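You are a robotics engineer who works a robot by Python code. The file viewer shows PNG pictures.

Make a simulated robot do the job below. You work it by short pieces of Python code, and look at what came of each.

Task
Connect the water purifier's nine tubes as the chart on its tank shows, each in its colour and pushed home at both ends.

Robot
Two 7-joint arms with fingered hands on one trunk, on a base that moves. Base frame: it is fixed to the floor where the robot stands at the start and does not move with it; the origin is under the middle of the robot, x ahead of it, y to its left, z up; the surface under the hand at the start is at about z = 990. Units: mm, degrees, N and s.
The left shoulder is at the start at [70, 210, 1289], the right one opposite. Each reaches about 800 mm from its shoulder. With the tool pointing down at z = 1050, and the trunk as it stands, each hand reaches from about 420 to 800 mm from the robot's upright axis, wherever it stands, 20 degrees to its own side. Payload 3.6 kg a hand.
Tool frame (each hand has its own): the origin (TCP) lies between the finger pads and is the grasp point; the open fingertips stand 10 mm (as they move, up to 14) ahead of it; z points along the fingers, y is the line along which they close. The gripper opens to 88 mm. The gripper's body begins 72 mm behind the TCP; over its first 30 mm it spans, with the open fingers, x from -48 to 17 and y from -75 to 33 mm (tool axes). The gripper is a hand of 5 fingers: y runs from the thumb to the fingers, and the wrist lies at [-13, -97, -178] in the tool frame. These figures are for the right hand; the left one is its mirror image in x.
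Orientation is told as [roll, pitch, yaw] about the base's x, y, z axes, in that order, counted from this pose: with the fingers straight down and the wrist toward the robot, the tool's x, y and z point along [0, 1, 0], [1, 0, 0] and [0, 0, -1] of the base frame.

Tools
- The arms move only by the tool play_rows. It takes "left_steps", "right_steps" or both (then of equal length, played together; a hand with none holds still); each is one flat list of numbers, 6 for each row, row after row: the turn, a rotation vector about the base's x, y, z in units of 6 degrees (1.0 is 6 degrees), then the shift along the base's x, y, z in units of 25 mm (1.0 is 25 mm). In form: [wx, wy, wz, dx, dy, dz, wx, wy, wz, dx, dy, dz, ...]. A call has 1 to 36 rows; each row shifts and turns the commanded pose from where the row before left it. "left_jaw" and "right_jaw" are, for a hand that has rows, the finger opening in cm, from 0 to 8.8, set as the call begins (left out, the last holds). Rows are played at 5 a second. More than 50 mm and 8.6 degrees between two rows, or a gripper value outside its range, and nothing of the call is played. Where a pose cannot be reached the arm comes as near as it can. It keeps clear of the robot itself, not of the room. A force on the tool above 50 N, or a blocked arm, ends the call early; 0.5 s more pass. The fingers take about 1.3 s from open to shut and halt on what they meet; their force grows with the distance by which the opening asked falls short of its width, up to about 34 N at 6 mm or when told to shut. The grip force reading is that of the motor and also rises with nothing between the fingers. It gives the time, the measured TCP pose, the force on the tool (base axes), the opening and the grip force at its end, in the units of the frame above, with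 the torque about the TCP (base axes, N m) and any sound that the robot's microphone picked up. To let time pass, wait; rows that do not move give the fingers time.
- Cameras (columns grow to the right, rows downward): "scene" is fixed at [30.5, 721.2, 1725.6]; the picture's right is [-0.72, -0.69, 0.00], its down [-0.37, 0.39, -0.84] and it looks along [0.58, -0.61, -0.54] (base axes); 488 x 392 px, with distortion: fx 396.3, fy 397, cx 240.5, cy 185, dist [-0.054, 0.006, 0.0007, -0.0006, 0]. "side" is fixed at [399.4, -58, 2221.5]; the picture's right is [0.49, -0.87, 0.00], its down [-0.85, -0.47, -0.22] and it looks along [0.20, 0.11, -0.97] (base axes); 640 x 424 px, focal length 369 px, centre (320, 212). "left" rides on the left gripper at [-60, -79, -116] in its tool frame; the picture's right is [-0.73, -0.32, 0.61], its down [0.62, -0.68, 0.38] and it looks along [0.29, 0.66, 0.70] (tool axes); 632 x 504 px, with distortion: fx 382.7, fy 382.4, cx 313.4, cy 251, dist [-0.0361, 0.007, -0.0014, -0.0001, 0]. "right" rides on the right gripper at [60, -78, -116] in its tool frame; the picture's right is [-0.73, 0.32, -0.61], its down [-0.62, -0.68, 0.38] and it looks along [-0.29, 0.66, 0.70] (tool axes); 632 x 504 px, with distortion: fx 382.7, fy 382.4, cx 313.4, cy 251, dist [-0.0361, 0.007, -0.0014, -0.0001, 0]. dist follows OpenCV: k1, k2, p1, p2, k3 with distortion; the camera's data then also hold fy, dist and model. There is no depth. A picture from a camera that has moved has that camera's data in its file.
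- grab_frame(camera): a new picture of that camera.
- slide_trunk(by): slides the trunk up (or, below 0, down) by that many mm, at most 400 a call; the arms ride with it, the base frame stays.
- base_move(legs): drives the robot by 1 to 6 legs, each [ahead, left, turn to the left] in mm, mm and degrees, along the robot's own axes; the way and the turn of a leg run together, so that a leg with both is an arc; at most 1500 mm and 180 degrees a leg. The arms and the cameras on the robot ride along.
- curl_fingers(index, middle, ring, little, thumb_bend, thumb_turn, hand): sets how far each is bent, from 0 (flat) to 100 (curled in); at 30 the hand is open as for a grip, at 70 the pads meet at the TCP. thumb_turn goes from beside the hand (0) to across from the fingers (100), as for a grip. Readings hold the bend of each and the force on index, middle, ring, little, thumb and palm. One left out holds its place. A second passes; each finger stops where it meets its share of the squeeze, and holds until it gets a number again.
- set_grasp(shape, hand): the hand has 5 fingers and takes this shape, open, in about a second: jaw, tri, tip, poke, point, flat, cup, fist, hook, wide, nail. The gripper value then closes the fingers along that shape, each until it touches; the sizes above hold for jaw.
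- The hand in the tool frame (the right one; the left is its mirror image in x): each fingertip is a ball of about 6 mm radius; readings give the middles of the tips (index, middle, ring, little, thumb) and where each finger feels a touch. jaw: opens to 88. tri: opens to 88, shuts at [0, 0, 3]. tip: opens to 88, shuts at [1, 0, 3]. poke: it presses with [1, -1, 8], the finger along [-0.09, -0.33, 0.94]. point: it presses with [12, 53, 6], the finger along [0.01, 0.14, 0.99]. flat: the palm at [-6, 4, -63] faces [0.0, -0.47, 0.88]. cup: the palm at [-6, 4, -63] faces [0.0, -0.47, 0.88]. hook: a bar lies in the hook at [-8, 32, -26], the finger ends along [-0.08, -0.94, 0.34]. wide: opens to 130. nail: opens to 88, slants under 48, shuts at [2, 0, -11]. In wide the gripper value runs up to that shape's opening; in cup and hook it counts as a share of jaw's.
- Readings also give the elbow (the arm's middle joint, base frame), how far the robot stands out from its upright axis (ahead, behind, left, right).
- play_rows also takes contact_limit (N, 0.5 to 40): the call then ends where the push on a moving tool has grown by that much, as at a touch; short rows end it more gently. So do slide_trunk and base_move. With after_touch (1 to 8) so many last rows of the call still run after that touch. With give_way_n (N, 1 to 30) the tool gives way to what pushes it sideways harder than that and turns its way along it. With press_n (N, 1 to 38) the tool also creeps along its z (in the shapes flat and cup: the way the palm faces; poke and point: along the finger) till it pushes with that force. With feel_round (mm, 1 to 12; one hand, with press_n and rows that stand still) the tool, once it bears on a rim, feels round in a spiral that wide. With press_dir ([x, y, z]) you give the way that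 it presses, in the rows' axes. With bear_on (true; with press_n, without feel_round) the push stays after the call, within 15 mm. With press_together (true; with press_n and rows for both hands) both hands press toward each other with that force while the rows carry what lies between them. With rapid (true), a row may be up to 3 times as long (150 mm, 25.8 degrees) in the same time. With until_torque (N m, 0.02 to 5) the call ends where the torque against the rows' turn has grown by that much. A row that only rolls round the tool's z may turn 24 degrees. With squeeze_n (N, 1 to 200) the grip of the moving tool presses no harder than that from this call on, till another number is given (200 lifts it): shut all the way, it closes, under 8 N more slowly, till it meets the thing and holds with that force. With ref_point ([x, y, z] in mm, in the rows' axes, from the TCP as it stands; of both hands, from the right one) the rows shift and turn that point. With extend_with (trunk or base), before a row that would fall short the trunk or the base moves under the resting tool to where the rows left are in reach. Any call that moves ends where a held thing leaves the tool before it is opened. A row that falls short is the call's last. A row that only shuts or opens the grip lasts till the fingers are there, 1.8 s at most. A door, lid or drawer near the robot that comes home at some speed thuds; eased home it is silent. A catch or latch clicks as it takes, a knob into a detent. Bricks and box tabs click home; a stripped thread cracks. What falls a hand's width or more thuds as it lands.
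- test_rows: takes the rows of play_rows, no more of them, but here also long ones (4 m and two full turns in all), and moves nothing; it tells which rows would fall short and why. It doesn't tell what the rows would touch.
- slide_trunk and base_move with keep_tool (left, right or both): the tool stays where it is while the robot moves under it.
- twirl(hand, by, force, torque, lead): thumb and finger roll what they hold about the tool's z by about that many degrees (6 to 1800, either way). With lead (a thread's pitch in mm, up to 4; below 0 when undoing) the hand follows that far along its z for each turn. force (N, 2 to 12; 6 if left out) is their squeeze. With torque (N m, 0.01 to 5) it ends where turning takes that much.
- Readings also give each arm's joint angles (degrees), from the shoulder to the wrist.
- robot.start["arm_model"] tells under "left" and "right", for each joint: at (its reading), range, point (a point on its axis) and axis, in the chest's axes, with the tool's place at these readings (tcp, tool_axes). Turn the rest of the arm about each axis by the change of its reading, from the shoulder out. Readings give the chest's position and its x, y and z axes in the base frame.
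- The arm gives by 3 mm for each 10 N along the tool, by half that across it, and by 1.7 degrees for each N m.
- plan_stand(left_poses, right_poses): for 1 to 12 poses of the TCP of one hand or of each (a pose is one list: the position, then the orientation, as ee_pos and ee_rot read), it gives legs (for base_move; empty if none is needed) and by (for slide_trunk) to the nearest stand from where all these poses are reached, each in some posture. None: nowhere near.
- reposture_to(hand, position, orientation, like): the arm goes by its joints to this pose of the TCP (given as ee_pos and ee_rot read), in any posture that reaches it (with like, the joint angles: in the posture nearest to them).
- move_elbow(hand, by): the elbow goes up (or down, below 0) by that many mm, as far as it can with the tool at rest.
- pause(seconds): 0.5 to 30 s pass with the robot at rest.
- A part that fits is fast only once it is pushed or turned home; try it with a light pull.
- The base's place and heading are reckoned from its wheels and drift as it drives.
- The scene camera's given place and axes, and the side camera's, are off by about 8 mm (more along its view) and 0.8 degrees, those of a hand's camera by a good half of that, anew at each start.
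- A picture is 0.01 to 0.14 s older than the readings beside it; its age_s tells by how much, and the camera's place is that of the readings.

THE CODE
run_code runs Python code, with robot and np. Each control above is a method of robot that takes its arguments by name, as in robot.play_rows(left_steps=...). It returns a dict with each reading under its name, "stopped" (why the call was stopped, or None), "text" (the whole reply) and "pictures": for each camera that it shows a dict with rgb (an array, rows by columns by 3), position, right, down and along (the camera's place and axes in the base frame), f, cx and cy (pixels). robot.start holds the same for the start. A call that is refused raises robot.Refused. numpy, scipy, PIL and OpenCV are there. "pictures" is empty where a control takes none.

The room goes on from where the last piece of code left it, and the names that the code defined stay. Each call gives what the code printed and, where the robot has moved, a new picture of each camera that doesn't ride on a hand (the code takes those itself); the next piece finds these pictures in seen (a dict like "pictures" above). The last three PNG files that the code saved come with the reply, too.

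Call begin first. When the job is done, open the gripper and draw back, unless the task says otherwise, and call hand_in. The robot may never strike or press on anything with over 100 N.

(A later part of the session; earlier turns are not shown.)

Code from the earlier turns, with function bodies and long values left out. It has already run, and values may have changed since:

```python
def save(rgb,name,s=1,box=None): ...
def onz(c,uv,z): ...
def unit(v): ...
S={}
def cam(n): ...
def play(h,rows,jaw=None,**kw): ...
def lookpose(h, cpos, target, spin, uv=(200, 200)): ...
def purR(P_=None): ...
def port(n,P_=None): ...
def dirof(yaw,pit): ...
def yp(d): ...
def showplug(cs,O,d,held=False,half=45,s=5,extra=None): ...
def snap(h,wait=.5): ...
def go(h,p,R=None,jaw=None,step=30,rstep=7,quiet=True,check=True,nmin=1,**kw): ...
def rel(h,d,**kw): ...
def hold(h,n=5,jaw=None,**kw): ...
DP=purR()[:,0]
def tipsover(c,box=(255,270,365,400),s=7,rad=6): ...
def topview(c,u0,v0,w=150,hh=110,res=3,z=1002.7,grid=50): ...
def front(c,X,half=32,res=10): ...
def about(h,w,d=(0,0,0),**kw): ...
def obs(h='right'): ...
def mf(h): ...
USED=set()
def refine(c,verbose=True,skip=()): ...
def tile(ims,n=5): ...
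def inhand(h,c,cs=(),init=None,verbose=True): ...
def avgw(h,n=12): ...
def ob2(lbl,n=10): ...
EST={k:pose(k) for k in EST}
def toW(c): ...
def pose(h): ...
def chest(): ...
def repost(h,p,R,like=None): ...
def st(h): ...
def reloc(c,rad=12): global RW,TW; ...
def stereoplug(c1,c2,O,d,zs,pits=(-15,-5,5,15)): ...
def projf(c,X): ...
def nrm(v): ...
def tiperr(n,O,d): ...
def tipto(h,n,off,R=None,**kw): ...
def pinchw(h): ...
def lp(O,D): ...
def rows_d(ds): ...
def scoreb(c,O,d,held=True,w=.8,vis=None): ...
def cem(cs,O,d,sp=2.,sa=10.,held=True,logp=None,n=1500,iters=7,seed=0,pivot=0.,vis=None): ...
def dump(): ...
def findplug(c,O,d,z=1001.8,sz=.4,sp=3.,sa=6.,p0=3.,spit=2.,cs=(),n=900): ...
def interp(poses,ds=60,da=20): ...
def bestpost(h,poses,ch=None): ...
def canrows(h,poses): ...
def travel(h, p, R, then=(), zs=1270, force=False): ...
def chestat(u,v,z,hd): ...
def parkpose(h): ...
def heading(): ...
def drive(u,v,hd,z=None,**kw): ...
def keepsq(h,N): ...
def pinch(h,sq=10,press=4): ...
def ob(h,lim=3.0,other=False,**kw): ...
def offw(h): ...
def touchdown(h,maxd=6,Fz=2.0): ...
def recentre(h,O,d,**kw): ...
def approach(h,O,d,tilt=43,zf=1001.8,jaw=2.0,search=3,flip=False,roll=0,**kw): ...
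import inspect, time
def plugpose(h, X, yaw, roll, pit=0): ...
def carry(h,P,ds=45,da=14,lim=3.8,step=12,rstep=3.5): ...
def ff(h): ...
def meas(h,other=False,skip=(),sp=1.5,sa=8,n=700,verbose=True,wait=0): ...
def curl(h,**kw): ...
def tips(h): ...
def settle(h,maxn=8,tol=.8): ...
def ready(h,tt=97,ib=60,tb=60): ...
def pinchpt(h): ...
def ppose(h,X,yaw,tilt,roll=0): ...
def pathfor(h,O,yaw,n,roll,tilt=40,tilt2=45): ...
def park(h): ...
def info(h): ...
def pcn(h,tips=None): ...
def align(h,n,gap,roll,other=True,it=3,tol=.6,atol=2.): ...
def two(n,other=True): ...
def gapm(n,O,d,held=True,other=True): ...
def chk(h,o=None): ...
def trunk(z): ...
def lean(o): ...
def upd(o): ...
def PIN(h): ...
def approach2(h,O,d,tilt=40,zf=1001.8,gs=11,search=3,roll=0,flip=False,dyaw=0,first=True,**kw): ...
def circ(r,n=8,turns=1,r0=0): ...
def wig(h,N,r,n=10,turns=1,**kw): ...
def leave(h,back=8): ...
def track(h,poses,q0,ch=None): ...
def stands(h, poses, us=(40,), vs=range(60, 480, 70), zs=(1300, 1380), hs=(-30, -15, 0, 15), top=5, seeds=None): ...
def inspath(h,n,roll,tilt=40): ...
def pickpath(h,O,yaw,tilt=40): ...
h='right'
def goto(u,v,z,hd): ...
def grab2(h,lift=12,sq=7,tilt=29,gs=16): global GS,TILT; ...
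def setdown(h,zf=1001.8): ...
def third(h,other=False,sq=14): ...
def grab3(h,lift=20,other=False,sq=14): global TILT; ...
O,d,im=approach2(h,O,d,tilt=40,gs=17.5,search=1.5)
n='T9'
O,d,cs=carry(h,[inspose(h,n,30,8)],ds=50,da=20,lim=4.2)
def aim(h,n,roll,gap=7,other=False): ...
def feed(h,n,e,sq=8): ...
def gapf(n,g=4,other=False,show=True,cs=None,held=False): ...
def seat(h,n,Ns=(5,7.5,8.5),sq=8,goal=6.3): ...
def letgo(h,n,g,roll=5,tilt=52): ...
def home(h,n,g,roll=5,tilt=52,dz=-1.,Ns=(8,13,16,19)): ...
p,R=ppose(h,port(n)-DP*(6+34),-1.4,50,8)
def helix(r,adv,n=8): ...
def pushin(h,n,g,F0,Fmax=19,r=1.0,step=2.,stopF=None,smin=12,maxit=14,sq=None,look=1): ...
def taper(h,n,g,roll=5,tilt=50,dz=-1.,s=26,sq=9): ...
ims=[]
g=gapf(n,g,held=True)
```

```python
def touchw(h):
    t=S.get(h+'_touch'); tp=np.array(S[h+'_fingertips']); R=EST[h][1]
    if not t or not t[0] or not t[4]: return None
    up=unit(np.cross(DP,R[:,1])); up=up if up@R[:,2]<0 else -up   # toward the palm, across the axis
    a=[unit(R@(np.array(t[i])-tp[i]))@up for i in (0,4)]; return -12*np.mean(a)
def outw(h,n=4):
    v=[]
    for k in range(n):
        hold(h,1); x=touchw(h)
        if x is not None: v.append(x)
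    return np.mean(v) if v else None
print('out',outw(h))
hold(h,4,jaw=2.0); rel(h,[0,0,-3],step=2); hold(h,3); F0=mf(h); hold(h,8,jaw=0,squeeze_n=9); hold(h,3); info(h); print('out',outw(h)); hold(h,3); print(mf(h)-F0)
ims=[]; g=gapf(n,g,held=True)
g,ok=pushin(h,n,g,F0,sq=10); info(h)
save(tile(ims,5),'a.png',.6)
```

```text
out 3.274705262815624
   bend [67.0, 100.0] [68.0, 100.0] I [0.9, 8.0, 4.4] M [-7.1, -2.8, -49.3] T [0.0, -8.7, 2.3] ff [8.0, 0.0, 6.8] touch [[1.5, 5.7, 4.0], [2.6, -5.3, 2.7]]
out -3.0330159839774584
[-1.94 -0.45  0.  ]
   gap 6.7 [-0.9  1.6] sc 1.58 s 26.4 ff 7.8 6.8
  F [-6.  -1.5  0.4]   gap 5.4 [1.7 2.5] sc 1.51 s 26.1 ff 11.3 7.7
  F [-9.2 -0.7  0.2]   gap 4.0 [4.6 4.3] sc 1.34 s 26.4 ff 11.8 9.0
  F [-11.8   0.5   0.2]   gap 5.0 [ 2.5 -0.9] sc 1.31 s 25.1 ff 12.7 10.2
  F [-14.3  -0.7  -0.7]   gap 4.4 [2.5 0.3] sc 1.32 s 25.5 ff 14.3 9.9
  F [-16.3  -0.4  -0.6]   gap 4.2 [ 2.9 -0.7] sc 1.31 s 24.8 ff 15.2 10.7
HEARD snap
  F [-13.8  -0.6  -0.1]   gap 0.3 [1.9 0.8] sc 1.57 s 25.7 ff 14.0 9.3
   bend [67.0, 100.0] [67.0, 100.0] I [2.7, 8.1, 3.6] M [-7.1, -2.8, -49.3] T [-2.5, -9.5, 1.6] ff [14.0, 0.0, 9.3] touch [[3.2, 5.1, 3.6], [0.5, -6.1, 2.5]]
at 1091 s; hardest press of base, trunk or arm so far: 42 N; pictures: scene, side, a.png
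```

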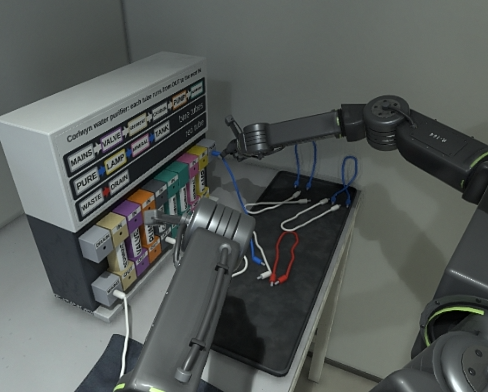

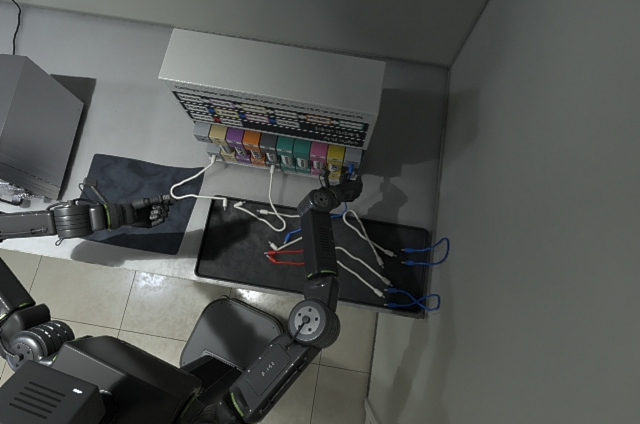

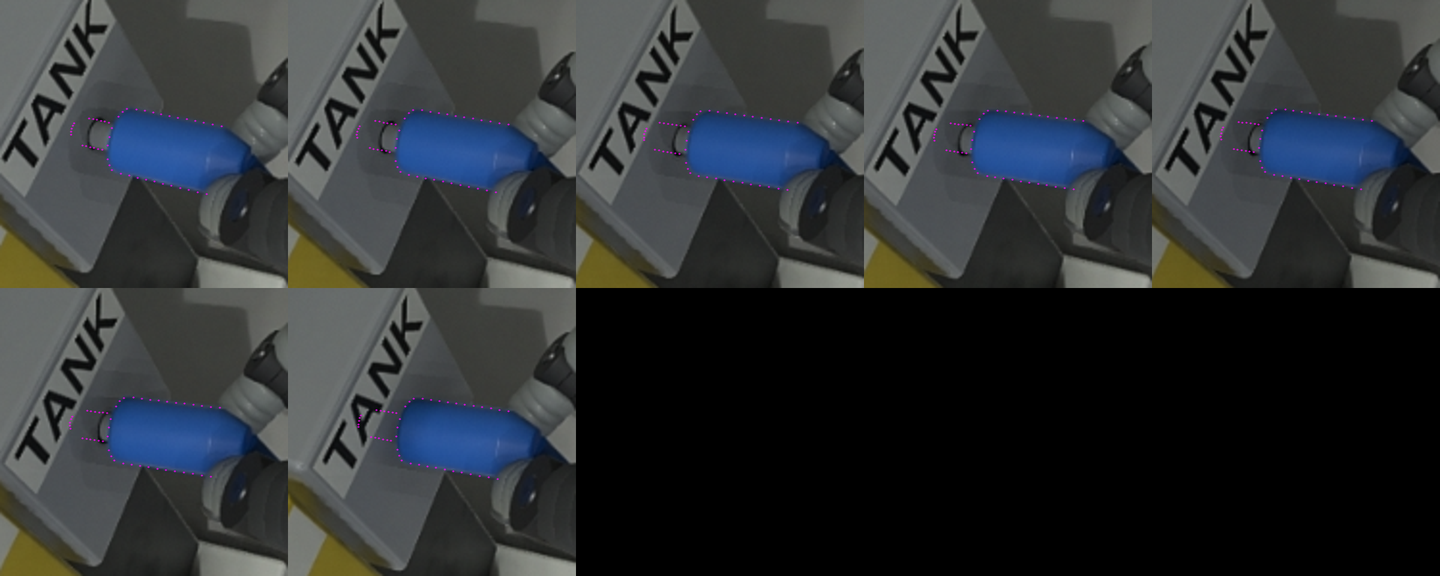

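```python
USED.add('T9')
def leave(h,F0=0):
    f=max(0,-(mf(h)-F0)@DP); play(h,rows_d([-DP*f*.6/4]*4)+[[0]*6]*2); hold(h,5,jaw=2.6,squeeze_n=20); EST[h]=pose(h)
    p=EST[h][0]-DP*10+[0,0,25]
    for k in range(2):
        if np.linalg.norm(EST[h][0]-p)>5: go(h,p,step=8,contact_limit=6)
def survey(h,cp,X,spins=(0,45,90,135,-45),uv=(170,260)):
    for spin in spins:
        p,R=lookpose(h,cp,X,spin,uv=uv); p0,R0_=EST[h]; mid=(np.array([min(p0[0],610),p0[1],max(p0[2],p[2])]),R0_)
        if canrows(h,[mid,(p,R)])[0]: break
    else: raise RuntimeError('no view')
    go(h,*mid,step=30); go(h,p,R); c=snap(h); refine(c,False); return c
leave(h,F0); ims=[]; gapf(n,0)
rel(h,[-60,0,30],step=20)
c=survey(h,[500,-60,1350],[590,-140,1000]); save(c['rgb'],'b.png',1.5); save(topview(c,570,-130,220,170,3),'a.png')
```

```text
gap 0.0 [0.6 2.9] sc 1.56 s 40.9 ff 0.0 0.0
at 1102 s; hardest press of base, trunk or arm so far: 42 N; pictures: scene, side, b.png, a.png
```

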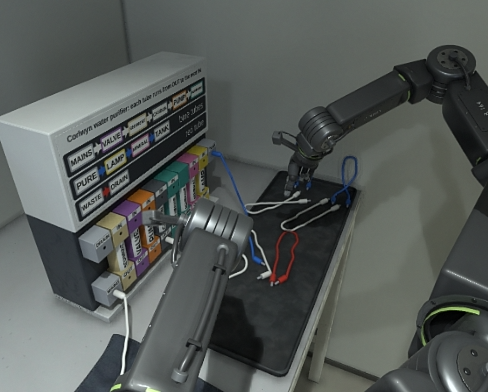

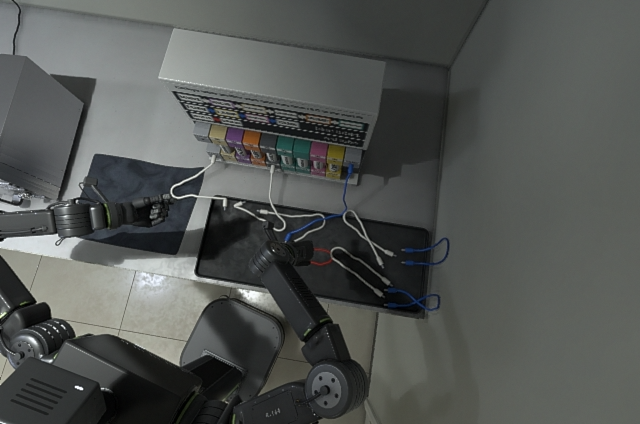

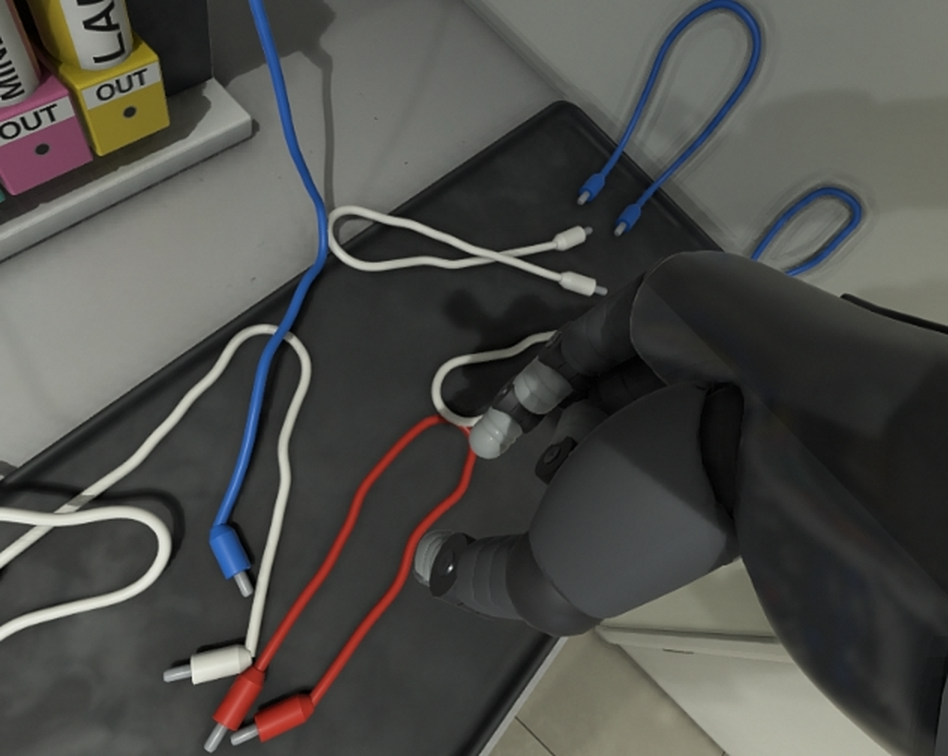

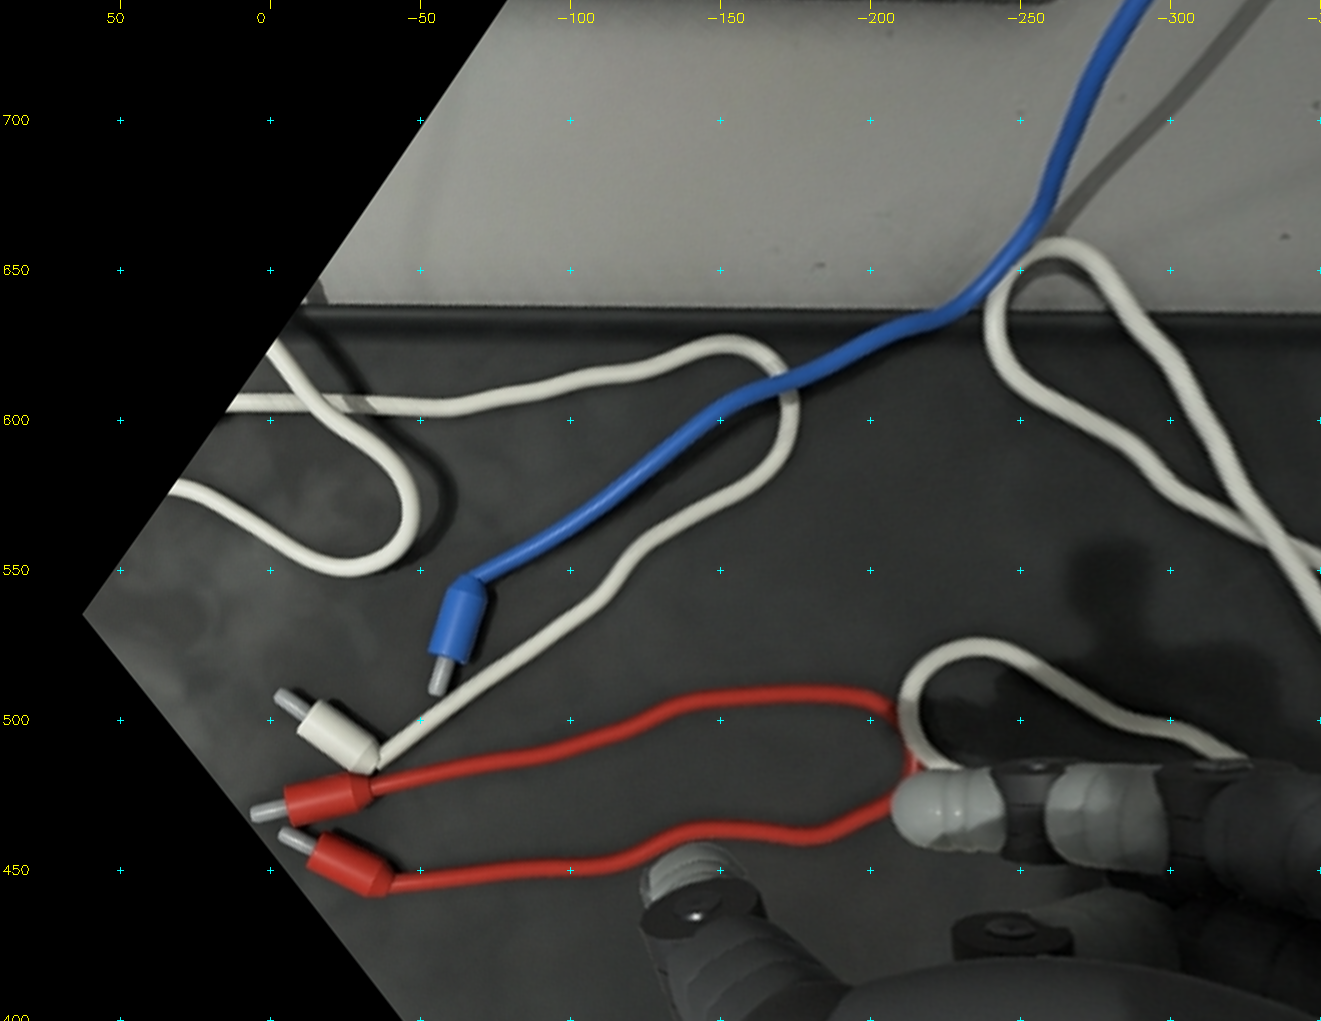

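```python
O,d,sb=findplug(c,[520,-59,1001.8],dirof(165,2))
n='B7'
for yw in (165,150):
    P=[ppose(h,O-16*d+[0,0,100],yw,39),ppose(h,O-16*d,yw,39),ppose(h,[560,-80,1060],yw-20,39),ppose(h,[600,-90,1075],80,39),ppose(h,[660,-110,1065],20,39)]+inspath(h,n,5)
    print(yw,canrows(h,P)[1][:150],bestpost(h,P)[0])
print(stands(h,interp(P,100,25)))
```

```text
plug [ 520.68  -58.83 1001.92] [161.9   2.9] score 2.49
165 right hand would fall short: row 4, 5, 6, 7, 8, 9, 10, 11 (row 4: joint 6, 7 at its end (1 is at the shoulder); short by 5.0 mm and 5.0 degrees; anoth -76.36537836027787
150 right hand would fall short: row 5, 6, 7, 8, 9, 10 (row 5: joint 7 at its end (1 is at the shoulder); short by 19.0 mm and 21.0 degrees; another postu -106.61644847283914
[(2, 40, 130, 1300, -15), (1, 40, 200, 1380, 0), (1, 40, 200, 1300, 0), (1, 40, 60, 1380, -15), (1, 40, 60, 1300, -15)]
at 1102 s; hardest press of base, trunk or arm so far: 42 N; pictures: scene, side
```

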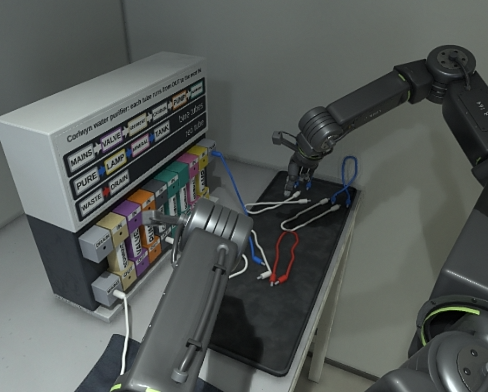

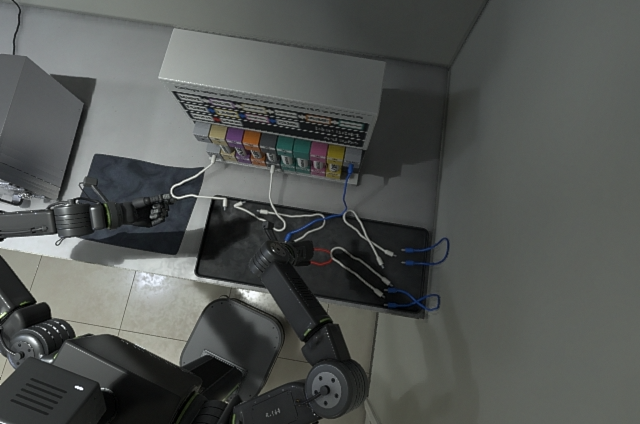

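```python
for yw in (140,130,120):
    P=[ppose(h,O-16*d+[0,0,100],yw,39),ppose(h,O-16*d,yw,39),ppose(h,[560,-80,1060],yw-20,39),ppose(h,[600,-90,1075],70,39),ppose(h,[660,-110,1065],20,39)]+inspath(h,n,5)
    w,Qs,Es=bestpost(h,P); print(yw,canrows(h,P)[1][:250],w,np.round(Qs[0]),np.round(Qs[-1]))
st(h)
```

```text
140 right hand would fall short: row 4, 5, 6, 7, 8 (row 4: joint 7 at its end (1 is at the shoulder); short by 8.0 mm and 8.0 degrees; another posture of the arm reaches the last pose; with extend_with the robot looks for a place from which the rows are  -5.542141673841156 [  86.   26. -113.   46.  -21.   76.  128.] [ 67.  15. -84.  57.  12. -66. 159.]
130 right hand would fall short: row 5, 6, 7, 8 (row 5: joint 7 at its end (1 is at the shoulder); short by 26.0 mm and 24.0 degrees; another posture of the arm reaches the last pose; with extend_with the robot looks for a place from which the rows are i 7.288094335207688 [  87.   34. -111.   59.  -23.   63.  137.] [ 67.  15. -84.  57.  12. -66. 159.]
120 right hand would fall short: row 12, 13, 14, 15, 16 (row 12: joint 7 at its end (1 is at the shoulder); short by 8.0 mm and 7.0 degrees; another posture of the arm reaches the last pose; with extend_with the robot looks for a place from which the row 7.303876654769667 [  89.   40. -114.   70.  -23.   50.  144.] [ 67.  15. -84.  57.  12. -66. 159.]
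right p [ 483.03 -109.19 1208.8 ] q [ 126.   41. -127.  114.  -98.   74.  -45.] elb [ 202. -248. 1489.] F [0.44 0.05 0.3 ] open 27.7 grip 0.2
at 1102 s; hardest press of base, trunk or arm so far: 42 N; pictures: scene, side
```

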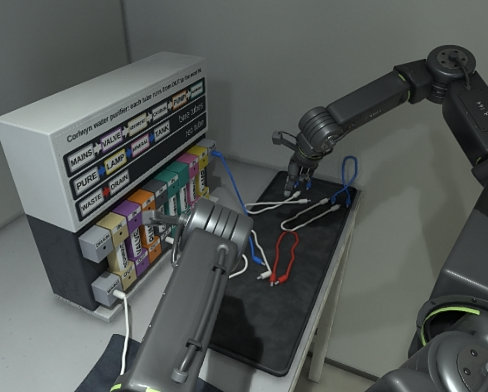

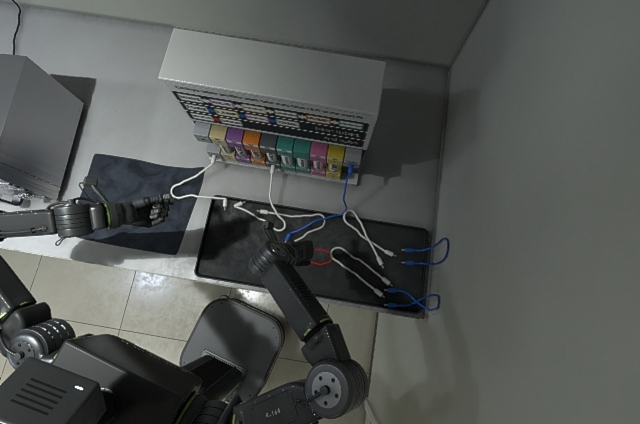

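```python
for yw in (122,115,108):
  for tl in (39,30):
    P=[ppose(h,O-16*d+[0,0,100],yw-20,tl),ppose(h,O-16*d+[0,-20,30],yw,tl),ppose(h,O-16*d,yw,tl),ppose(h,O-16*d+[0,0,14],yw,tl),ppose(h,[550,-70,1030],80,tl),ppose(h,[600,-90,1065],40,39),ppose(h,[660,-110,1065],10,39)]+inspath(h,n,5)
    print(yw,tl,canrows(h,P)[1][:150])
```

```text
122 39 right hand would fall short: row 11, 12, 13, 14, 34 (row 11: joint 7 at its end (1 is at the shoulder); short by 3.0 mm and 2.0 degrees; another postu
122 30 right hand would fall short: row 12, 13, 14 (row 12: joint 7 at its end (1 is at the shoulder); short by 18.0 mm and 5.0 degrees; another posture of t
115 39 right hand would fall short: row 11, 12, 13 (row 11: joint 7 at its end (1 is at the shoulder); short by 9.0 mm and 3.0 degrees; another posture of th
115 30 right hand would fall short: row 12, 13 (row 12: joint 7 at its end (1 is at the shoulder); short by 21.0 mm and 6.0 degrees; another posture of the a
108 39 right hand would fall short: row 11, 12 (row 11: joint 7 at its end (1 is at the shoulder); short by 18.0 mm and 5.0 degrees; another posture of the a
108 30 right hand would fall short: row 11, 12 (row 11: joint 7 at its end (1 is at the shoulder); short by 6.0 mm and 2.0 degrees; another posture of the ar
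at 1102 s; hardest press of base, trunk or arm so far: 42 N; pictures: scene, side
```

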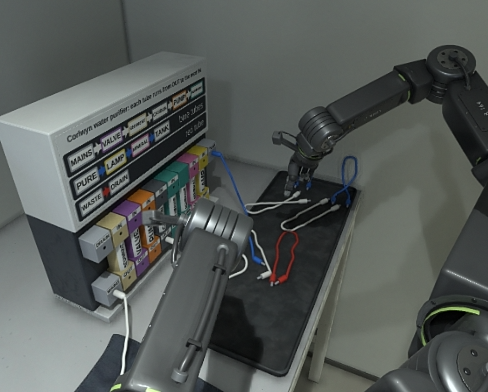

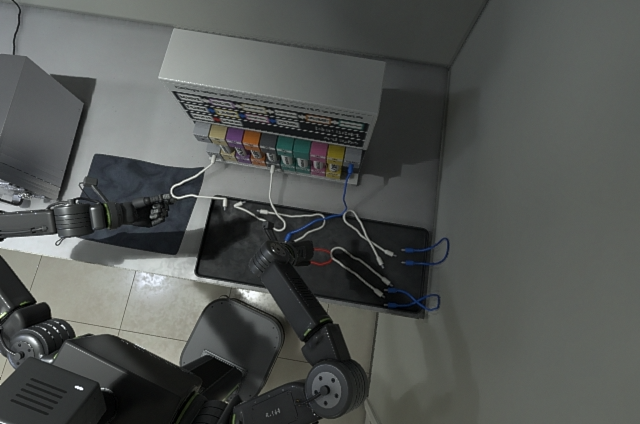

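```python
hold(h,2,jaw=2.3)
for yw in (150,142,135,128):
    P=[ppose(h,O-16*d+[0,0,100],yw-20,39),ppose(h,O-16*d+[0,-20,30],yw,39),ppose(h,O-16*d,yw,39)]; ok,t=canrows(h,P); print(yw,t[:100])
    if ok: break
go(h,*P[0],step=30); ims=[]
O,d,im=approach2(h,O,d,tilt=39,gs=16.5,search=1.5,dyaw=yw-162-2)
O,d,cs=grab2(h,12,tilt=39,gs=16.5,sq=8); info(h); st(h)
save(im,'a.png'); save(cs[0]['rgb'],'b.png',1.5)
```

```text
150 right hand would fall short: row 12, 13, 14, 15, 16, 17 (row 12: joint 7 at its end (1 is at the sho
142 right hand would fall short: row 12, 13, 14, 15, 16 (row 12: joint 7 at its end (1 is at the shoulde
135 right hand would fall short: row 11, 12, 13, 14, 15 (row 11: joint 7 at its end (1 is at the shoulde
128 right hand would fall short: row 11, 12, 13, 14 (row 11: joint 7 at its end (1 is at the shoulder); 
Traceback (most recent call last):
  File "code166", line 5, in <module>
    go(h,*P[0],step=30); ims=[]
    ~~^^^^^^^^^^^^^^^^^
  File "code22", line 23, in go
    if 'every row is in reach' not in t['text']: raise RuntimeError('NOT REACHABLE '+t['text'].split('\n')[0])
                                                 ^^^^^^^^^^^^^^^^^^^^^^^^^^^^^^^^^^^^^^^^^^^^^^^^^^^^^^^^^^^^^
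RuntimeError: NOT REACHABLE right hand would fall short: row 12 (row 12: joint 7 at its end (1 is at the shoulder); short by 8.0 mm and 6.0 degrees; another posture of the arm reaches the last pose; with extend_with the robot looks for a place from which the rows are in reach)
at 1103 s; hardest press of base, trunk or arm so far: 42 N; pictures: scene, side
```

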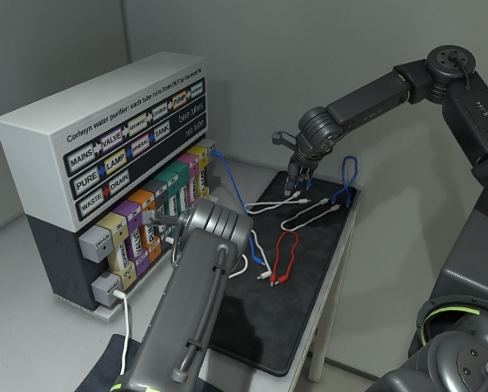

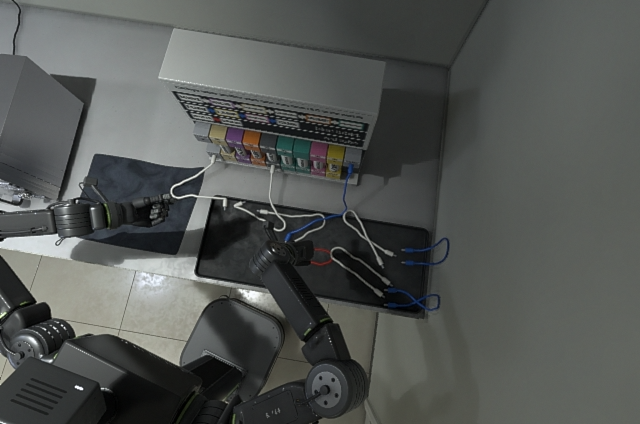

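```python
yw=132
P=[ppose(h,O-16*d+[0,-20,60],yw,39),ppose(h,O-16*d,yw,39)]
travel(h,*P[0],then=[P[1]]); st(h)
for yw in (145,138,132):
    P=[ppose(h,O-16*d,yw,39),ppose(h,O-16*d+[0,0,14],yw,39),ppose(h,[550,-70,1030],80,39),ppose(h,[600,-90,1065],40,39),ppose(h,[660,-110,1065],10,39)]+inspath(h,n,5)
    print(yw,canrows(h,P[:2])[1][:150],'|',canrows(h,P)[1][:150])
```

```text
reposture: right hand would fall short: row 14, 15, 16, 17, 18, 19, 20, 22 (row 14: joint 6, 7 at its end (1 is at the shoulder); s
  margin 5 [ 107.   35. -118.   59.  -16.   76.  145.] [  73.   24. -109.   37.  -22.   68.  124.]
right p [ 537.6   -85.01 1269.7 ] q [ 109.   35. -120.   60.  -15.   75.  144.] elb [ 253. -234. 1432.] F [ 0.79 -0.18  0.5 ] open 22.8 grip 0.1
right p [ 536.27  -85.17 1063.6 ] q [  84.   30. -118.   49.  -16.   67.  127.] elb [ 276. -212. 1317.] F [ 0.67 -0.78  0.2 ] open 22.8 grip 0.0
145 right hand would fall short: row 2 (row 2: joint 6 at its end (1 is at the shoulder); short by 21.0 mm and 4.0 degrees; the last pose is in reach with | right hand would fall short: row 2 (row 2: joint 6 at its end (1 is at the shoulder); short by 21.0 mm and 4.0 degrees; another posture of the arm rea
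138 every row is in reach | every row is in reach
132 every row is in reach | every row is in reach
at 1110 s; hardest press of base, trunk or arm so far: 42 N; pictures: scene, side
```

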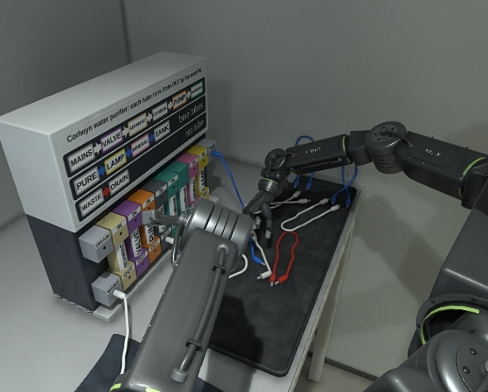

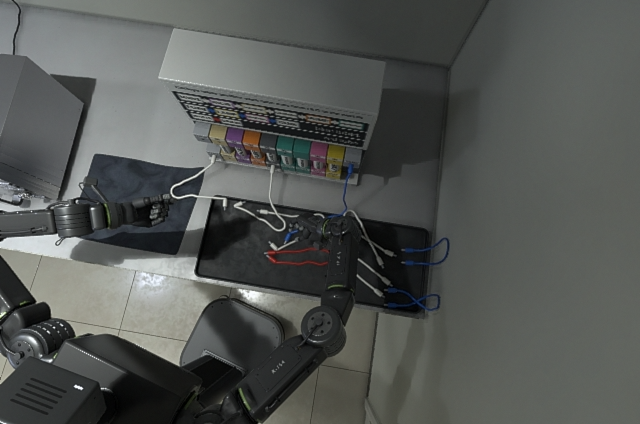

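```python
ims=[]
O,d,im=approach2(h,O,d,tilt=39,gs=16.5,search=2,dyaw=136-162)
O,d,cs=grab2(h,12,tilt=39,gs=16.5,sq=8); info(h); print('out by touch',outw(h))
save(im,'a.png'); save(cs[0]['rgb'],'b.png',1.5)
```

```text
Traceback (most recent call last):
  File "code168", line 2, in <module>
    O,d,im=approach2(h,O,d,tilt=39,gs=16.5,search=2,dyaw=136-162)
           ~~~~~~~~~^^^^^^^^^^^^^^^^^^^^^^^^^^^^^^^^^^^^^^^^^^^^^
  File "code131", line 15, in approach2
    go(h,p+[0,0,24]-dd*22,R,step=20)
    ~~^^^^^^^^^^^^^^^^^^^^^^^^^^^^^^
  File "code22", line 23, in go
    if 'every row is in reach' not in t['text']: raise RuntimeError('NOT REACHABLE '+t['text'].split('\n')[0])
                                                 ^^^^^^^^^^^^^^^^^^^^^^^^^^^^^^^^^^^^^^^^^^^^^^^^^^^^^^^^^^^^^
RuntimeError: NOT REACHABLE right hand would fall short: row 1 (row 1: joint 6 at its end (1 is at the shoulder); short by 5.0 mm and 1.0 degrees; the last pose is in reach with the trunk moved by -50.0 mm; with extend_with the robot looks for a place from which the rows are in reach)
at 1110 s; hardest press of base, trunk or arm so far: 42 N; pictures: scene, side
```

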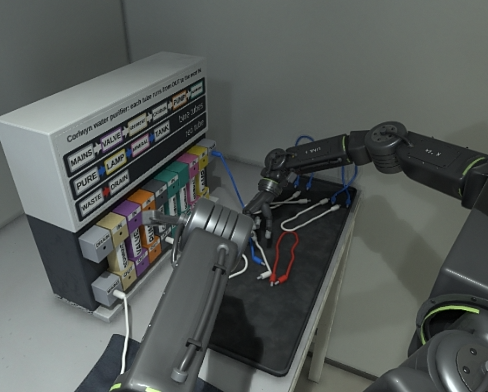

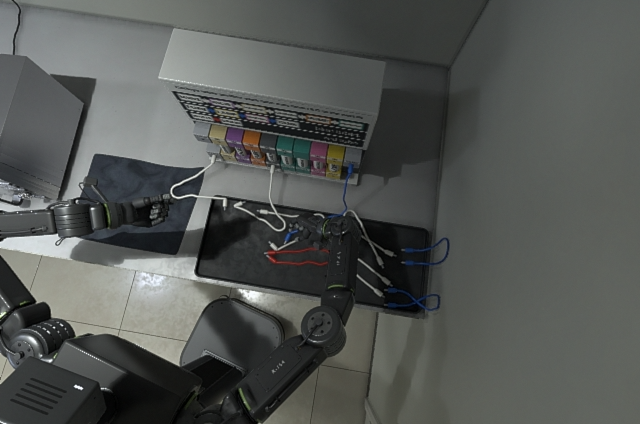

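```python
ims=[]
O,d,im=approach2(h,O,d,tilt=39,gs=16.5,search=2,dyaw=131-162)
O,d,cs=grab2(h,12,tilt=39,gs=16.5,sq=8); info(h); print('out by touch',outw(h))
save(im,'a.png'); save(cs[0]['rgb'],'b.png',1.5)
```

```text
plug [ 520.77  -58.77 1002.08] [163.9   3.7] score 2.25
  plug [ 521.2   -59.12 1002.18] [164.3   3.4] score 1.92
STOPPED: stopped in row 4 (right hand): the force on the tool changed by as much as was asked; the 
  touch 2.5 [0.1, 0.1, 0.0, 0.1, 0.0, 0.0] None z 1003.7
  plug [ 521.47  -58.8  1001.8 ] [162.    0.6] score 2.10
  t1122 tip [ 509.5  -50.  1012.4] yp [150.6   3. ] tilt 35.6 side -17.5 s 16.2 out 4.0 sc 1.80 ff 2.8 0.1 2.6 op 6.6
   bend [66.0, 98.0] [65.0, 100.0] I [0.4, 8.5, 4.8] M [-8.0, -2.9, -46.2] T [0.0, -13.4, 3.0] ff [2.8, 0.1, 2.6] touch [[-0.5, 3.1, 3.9], [-1.3, -8.8, 4.5]]
out by touch 3.0859933537081563
at 1123 s; hardest press of base, trunk or arm so far: 42 N; pictures: scene, side, a.png, b.png
```

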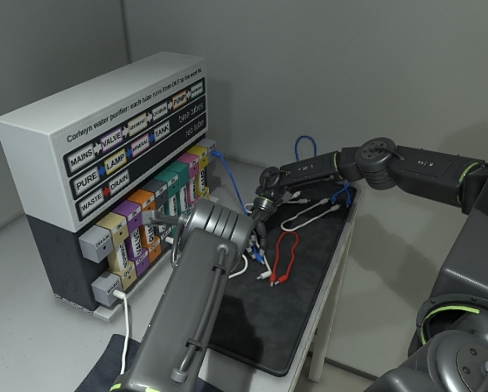

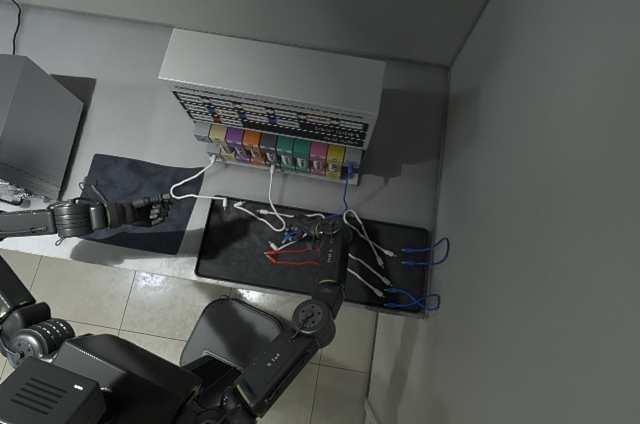

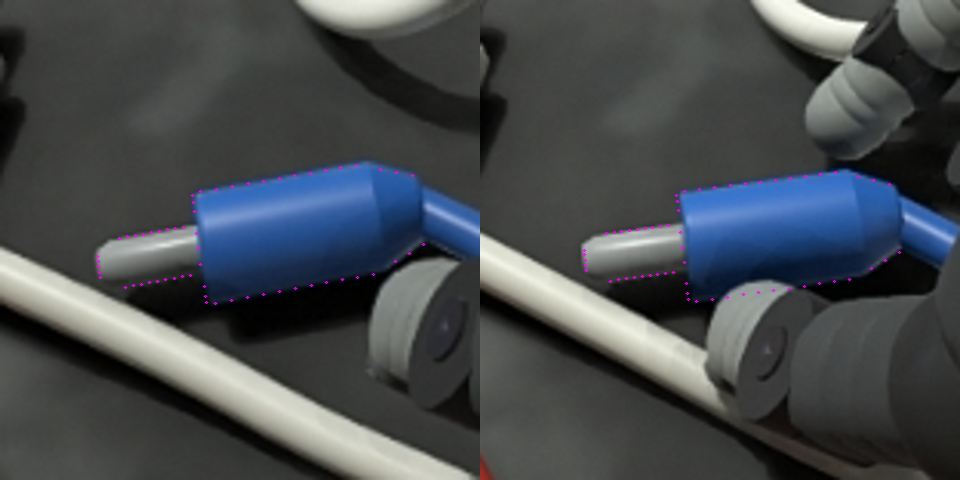

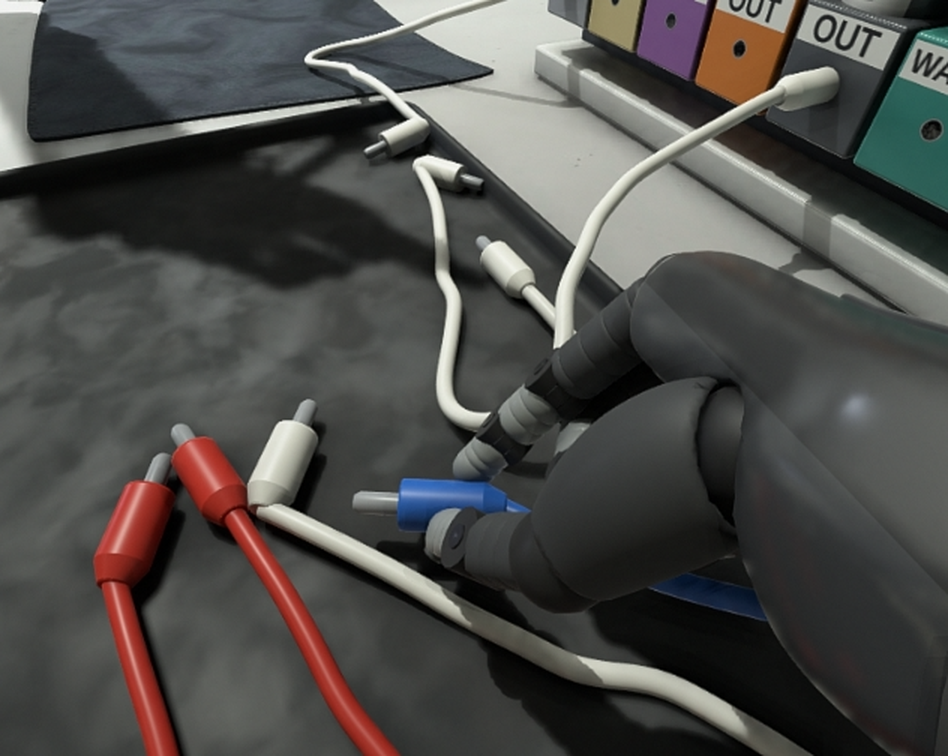

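```python
ims=[]
P=[ppose(h,[560,-85,1028],105,39),ppose(h,[630,-115,1030],65,39),ppose(h,[700,-125,1020],30,39)]; print(canrows(h,P))
O,d,cs=carry(h,P,ds=60,da=22,lim=6,step=10)
setdown(h,997.3); O=O*[1,1,0]+[0,0,997.3]
rel(h,[-22,-5,3],step=20); c=snap(h); refine(c); O,d,sb=findplug(c,O,d,z=997.3,sp=5,sa=12,n=1500)
save(tile(ims,6),'a.png',.5); save(c['rgb'],'b.png',1.5)
```

```text
(True, 'every row is in reach')
  t1125 tip [ 524.7  -54.2 1022.2] yp [134.8   7.1] tilt 31.6 side -15.5 s 16.1 out 4.7 sc 1.92 ff 3.0 0.1 3.0 op 6.6
STOPPED: stopped in row 5 (right hand): the held thing left the tool; the commanded pose is now the
Traceback (most recent call last):
  File "code170", line 3, in <module>
    O,d,cs=carry(h,P,ds=60,da=22,lim=6,step=10)
           ~~~~~^^^^^^^^^^^^^^^^^^^^^^^^^^^^^^^
  File "code95", line 7, in carry
    go(h,p,R,step=step,rstep=rstep,check=False); O,d,cs=ob(h,lim,n=500)
    ~~^^^^^^^^^^^^^^^^^^^^^^^^^^^^^^^^^^^^^^^^^
  File "code22", line 28, in go
    if o['stopped'] and 'contact_limit' not in kw: raise RuntimeError('stopped '+o['text'])
                                                   ^^^^^^^^^^^^^^^^^^^^^^^^^^^^^^^^^^^^^^^^
RuntimeError: stopped time: 1127.6
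left_ee_pos: [433.8, 367.3, 1341.0]
left_ee_rot: [95.4, 89.9, -125.1]
left_wrist_force: [-0.1, -0.4, 1.0]
left_moment: [0.04, 0.0, -0.03]
left_opening: 19.2
left_grasp_force: 0.0
left_shape: tip
left_bend: [61.0, 93.0, 95.0, 96.0, 61.0, 100.0]
left_finger forces: [0.1, 0.0, 0.0, 0.0, 0.0, 0.0]
left_fingertips: [[-0.1, 15.7, 3.4], [8.0, -2.0, -40.9], [21.6, -5.6, -47.0], [31.2, -7.4, -51.2], [-0.2, -16.1, 1.4]]
left_joint angles: [105.6, 71.6, -89.8, 134.4, 83.8, -47.4, -154.6]
left_elbow: [115.6, 704.6, 1395.1]
right_ee_pos: [557.5, 106.5, 1029.6]
right_ee_rot: [38.9, 0.2, 35.2]
right_wrist_force: [0.1, 0.5, -0.4]
right_moment: [0.0, -0.06, -0.02]
right_opening: 1.4
right_grasp_force: 0.0
right_shape: tip
right_bend: [70.0, 93.0, 95.0, 96.0, 68.0, 100.0]
right_finger forces: [0.1, 0.0, 0.1, 0.1, 0.0, 0.0]
right_fingertips: [[2.2, 4.6, 3.3], [-6.5, -3.0, -39.7], [-20.9, -5.6, -47.3], [-31.7, -7.0, -52.0], [-0.9, -7.5, 2.1]]
right_joint angles: [82.3, 38.0, -118.0, 65.0, -13.8, 36.4, 139.4]
right_elbow: [316.2, -151.8, 1315.6]
right joints allow a turn about the tool's z of: [30.0, -30.0]
trunk travel left (down, up): [-897.0, 43.0]
robot x, y, heading: [-37.3, 200.2, 4.5]
stands out: [647.0, 267.0, 555.0, 452.0]
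chest position: [-32.9, 201.5, 1361.2]
chest axes: [[0.9969, 0.0789, -0.0028], [-0.0789, 0.9969, -0.0002], [0.0028, 0.0004, 1.0]]
hardest press of base, trunk or arm so far: 42 N
stopped in row 5 (right hand): the held thing left the tool; the commanded pose is now the measured one
at 1128 s; hardest press of base, trunk or arm so far: 42 N; pictures: scene, side
```

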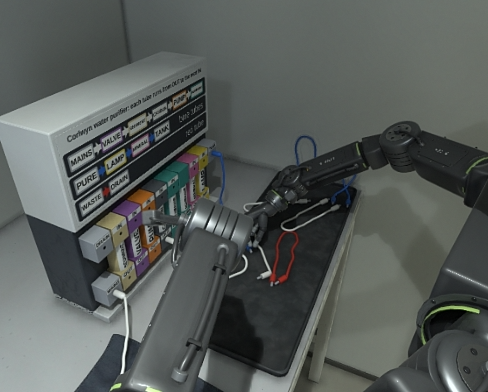

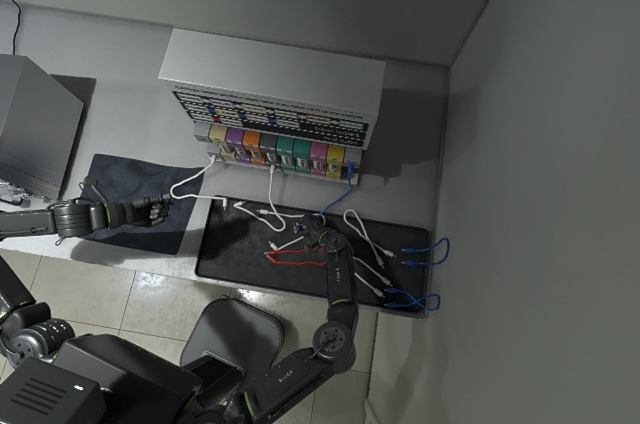

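```python
exec(inspect.getsource(go).replace("raise RuntimeError('stopped '+o['text'])","raise RuntimeError('stopped')"))
EST[h]=pose(h); hold(h,4,jaw=2.2,squeeze_n=20); rel(h,[0,-25,25],step=20)
c=snap(h); refine(c); O,d,sb=findplug(c,[555,-70,1001.8],dirof(120,2),sp=8,sa=15,n=2500); save(c['rgb'],'b.png',1.5); save(showplug([c],O,d),'a.png')
```

```text
refine ['B1', 'B2', 'B3', 'B5', 'B6', 'B7', 'B8'] [-0.44 -0.4   0.38 -0.02 -0.    0.02] res 0.04
  plug [ 553.44  -31.95 1001.77] [111.5   1.6] score 1.50
at 1132 s; hardest press of base, trunk or arm so far: 42 N; pictures: scene, side, b.png, a.png
```

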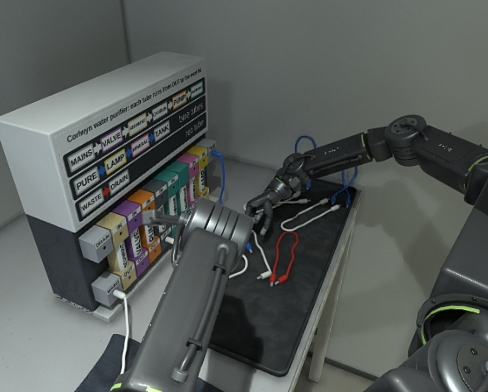

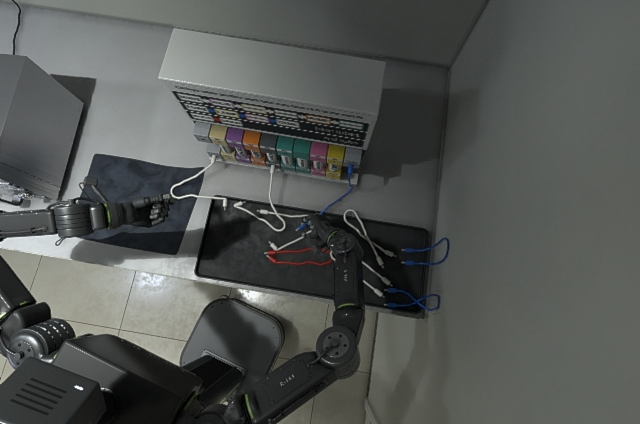

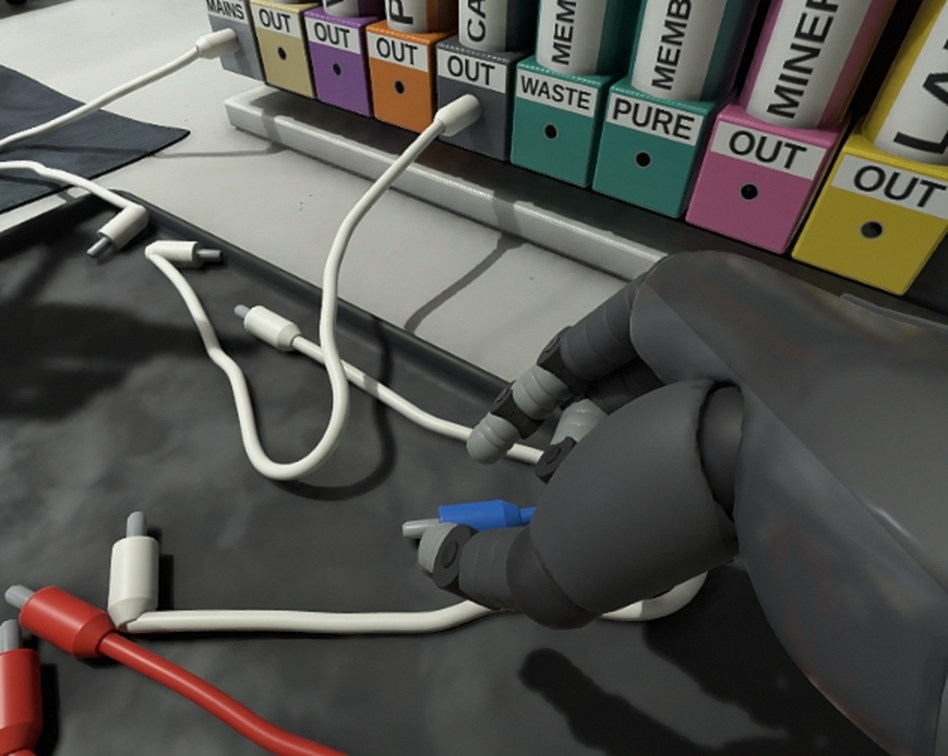

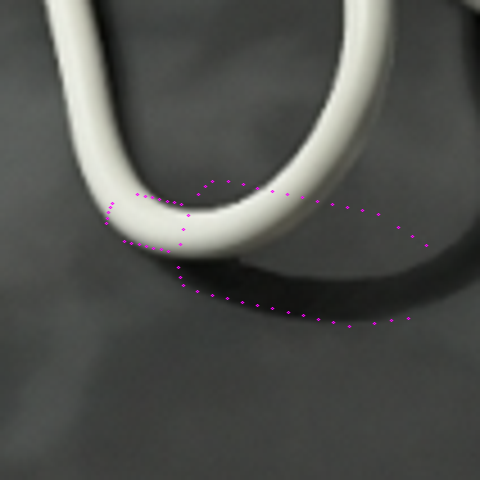

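```python
def px(c,a,b,s=1.5,z=1001.8):
    O=onz(c,np.array(a)/s,z); T=onz(c,np.array(b)/s,z); d=dirof(yp(unit(O-T))[0],2.5); print('px',np.round(O,1),round(yp(d)[0])); return O,d
O,d=px(c,(440,522),(520,515)); O,d,sb=findplug(c,O,d,sp=2,sa=5)
yw=yp(d)[0]
P=[ppose(h,O-16*d+[0,-20,30],yw,39),ppose(h,O-16*d,yw,39),ppose(h,O-16*d+[0,0,14],yw,39),ppose(h,[600,-100,1050],70,39),ppose(h,[660,-110,1065],10,39)]+inspath(h,n,5); print(canrows(h,P))
save(topview(c,580,-100,100,80,5),'a.png')
```

```text
px [ 569.3  -92.3 1001.8] 130
  plug [ 567.62  -92.54 1001.68] [131.7   1.5] score 1.52
(False, 'right hand would fall short: row 3, 4 (row 3: joint 6 at its end (1 is at the shoulder); short by 4.0 mm and 3.0 degrees; another posture of the arm reaches the last pose; with extend_with the robot looks for a place from which the rows are in reach)')
at 1132 s; hardest press of base, trunk or arm so far: 42 N; pictures: scene, side, a.png
```

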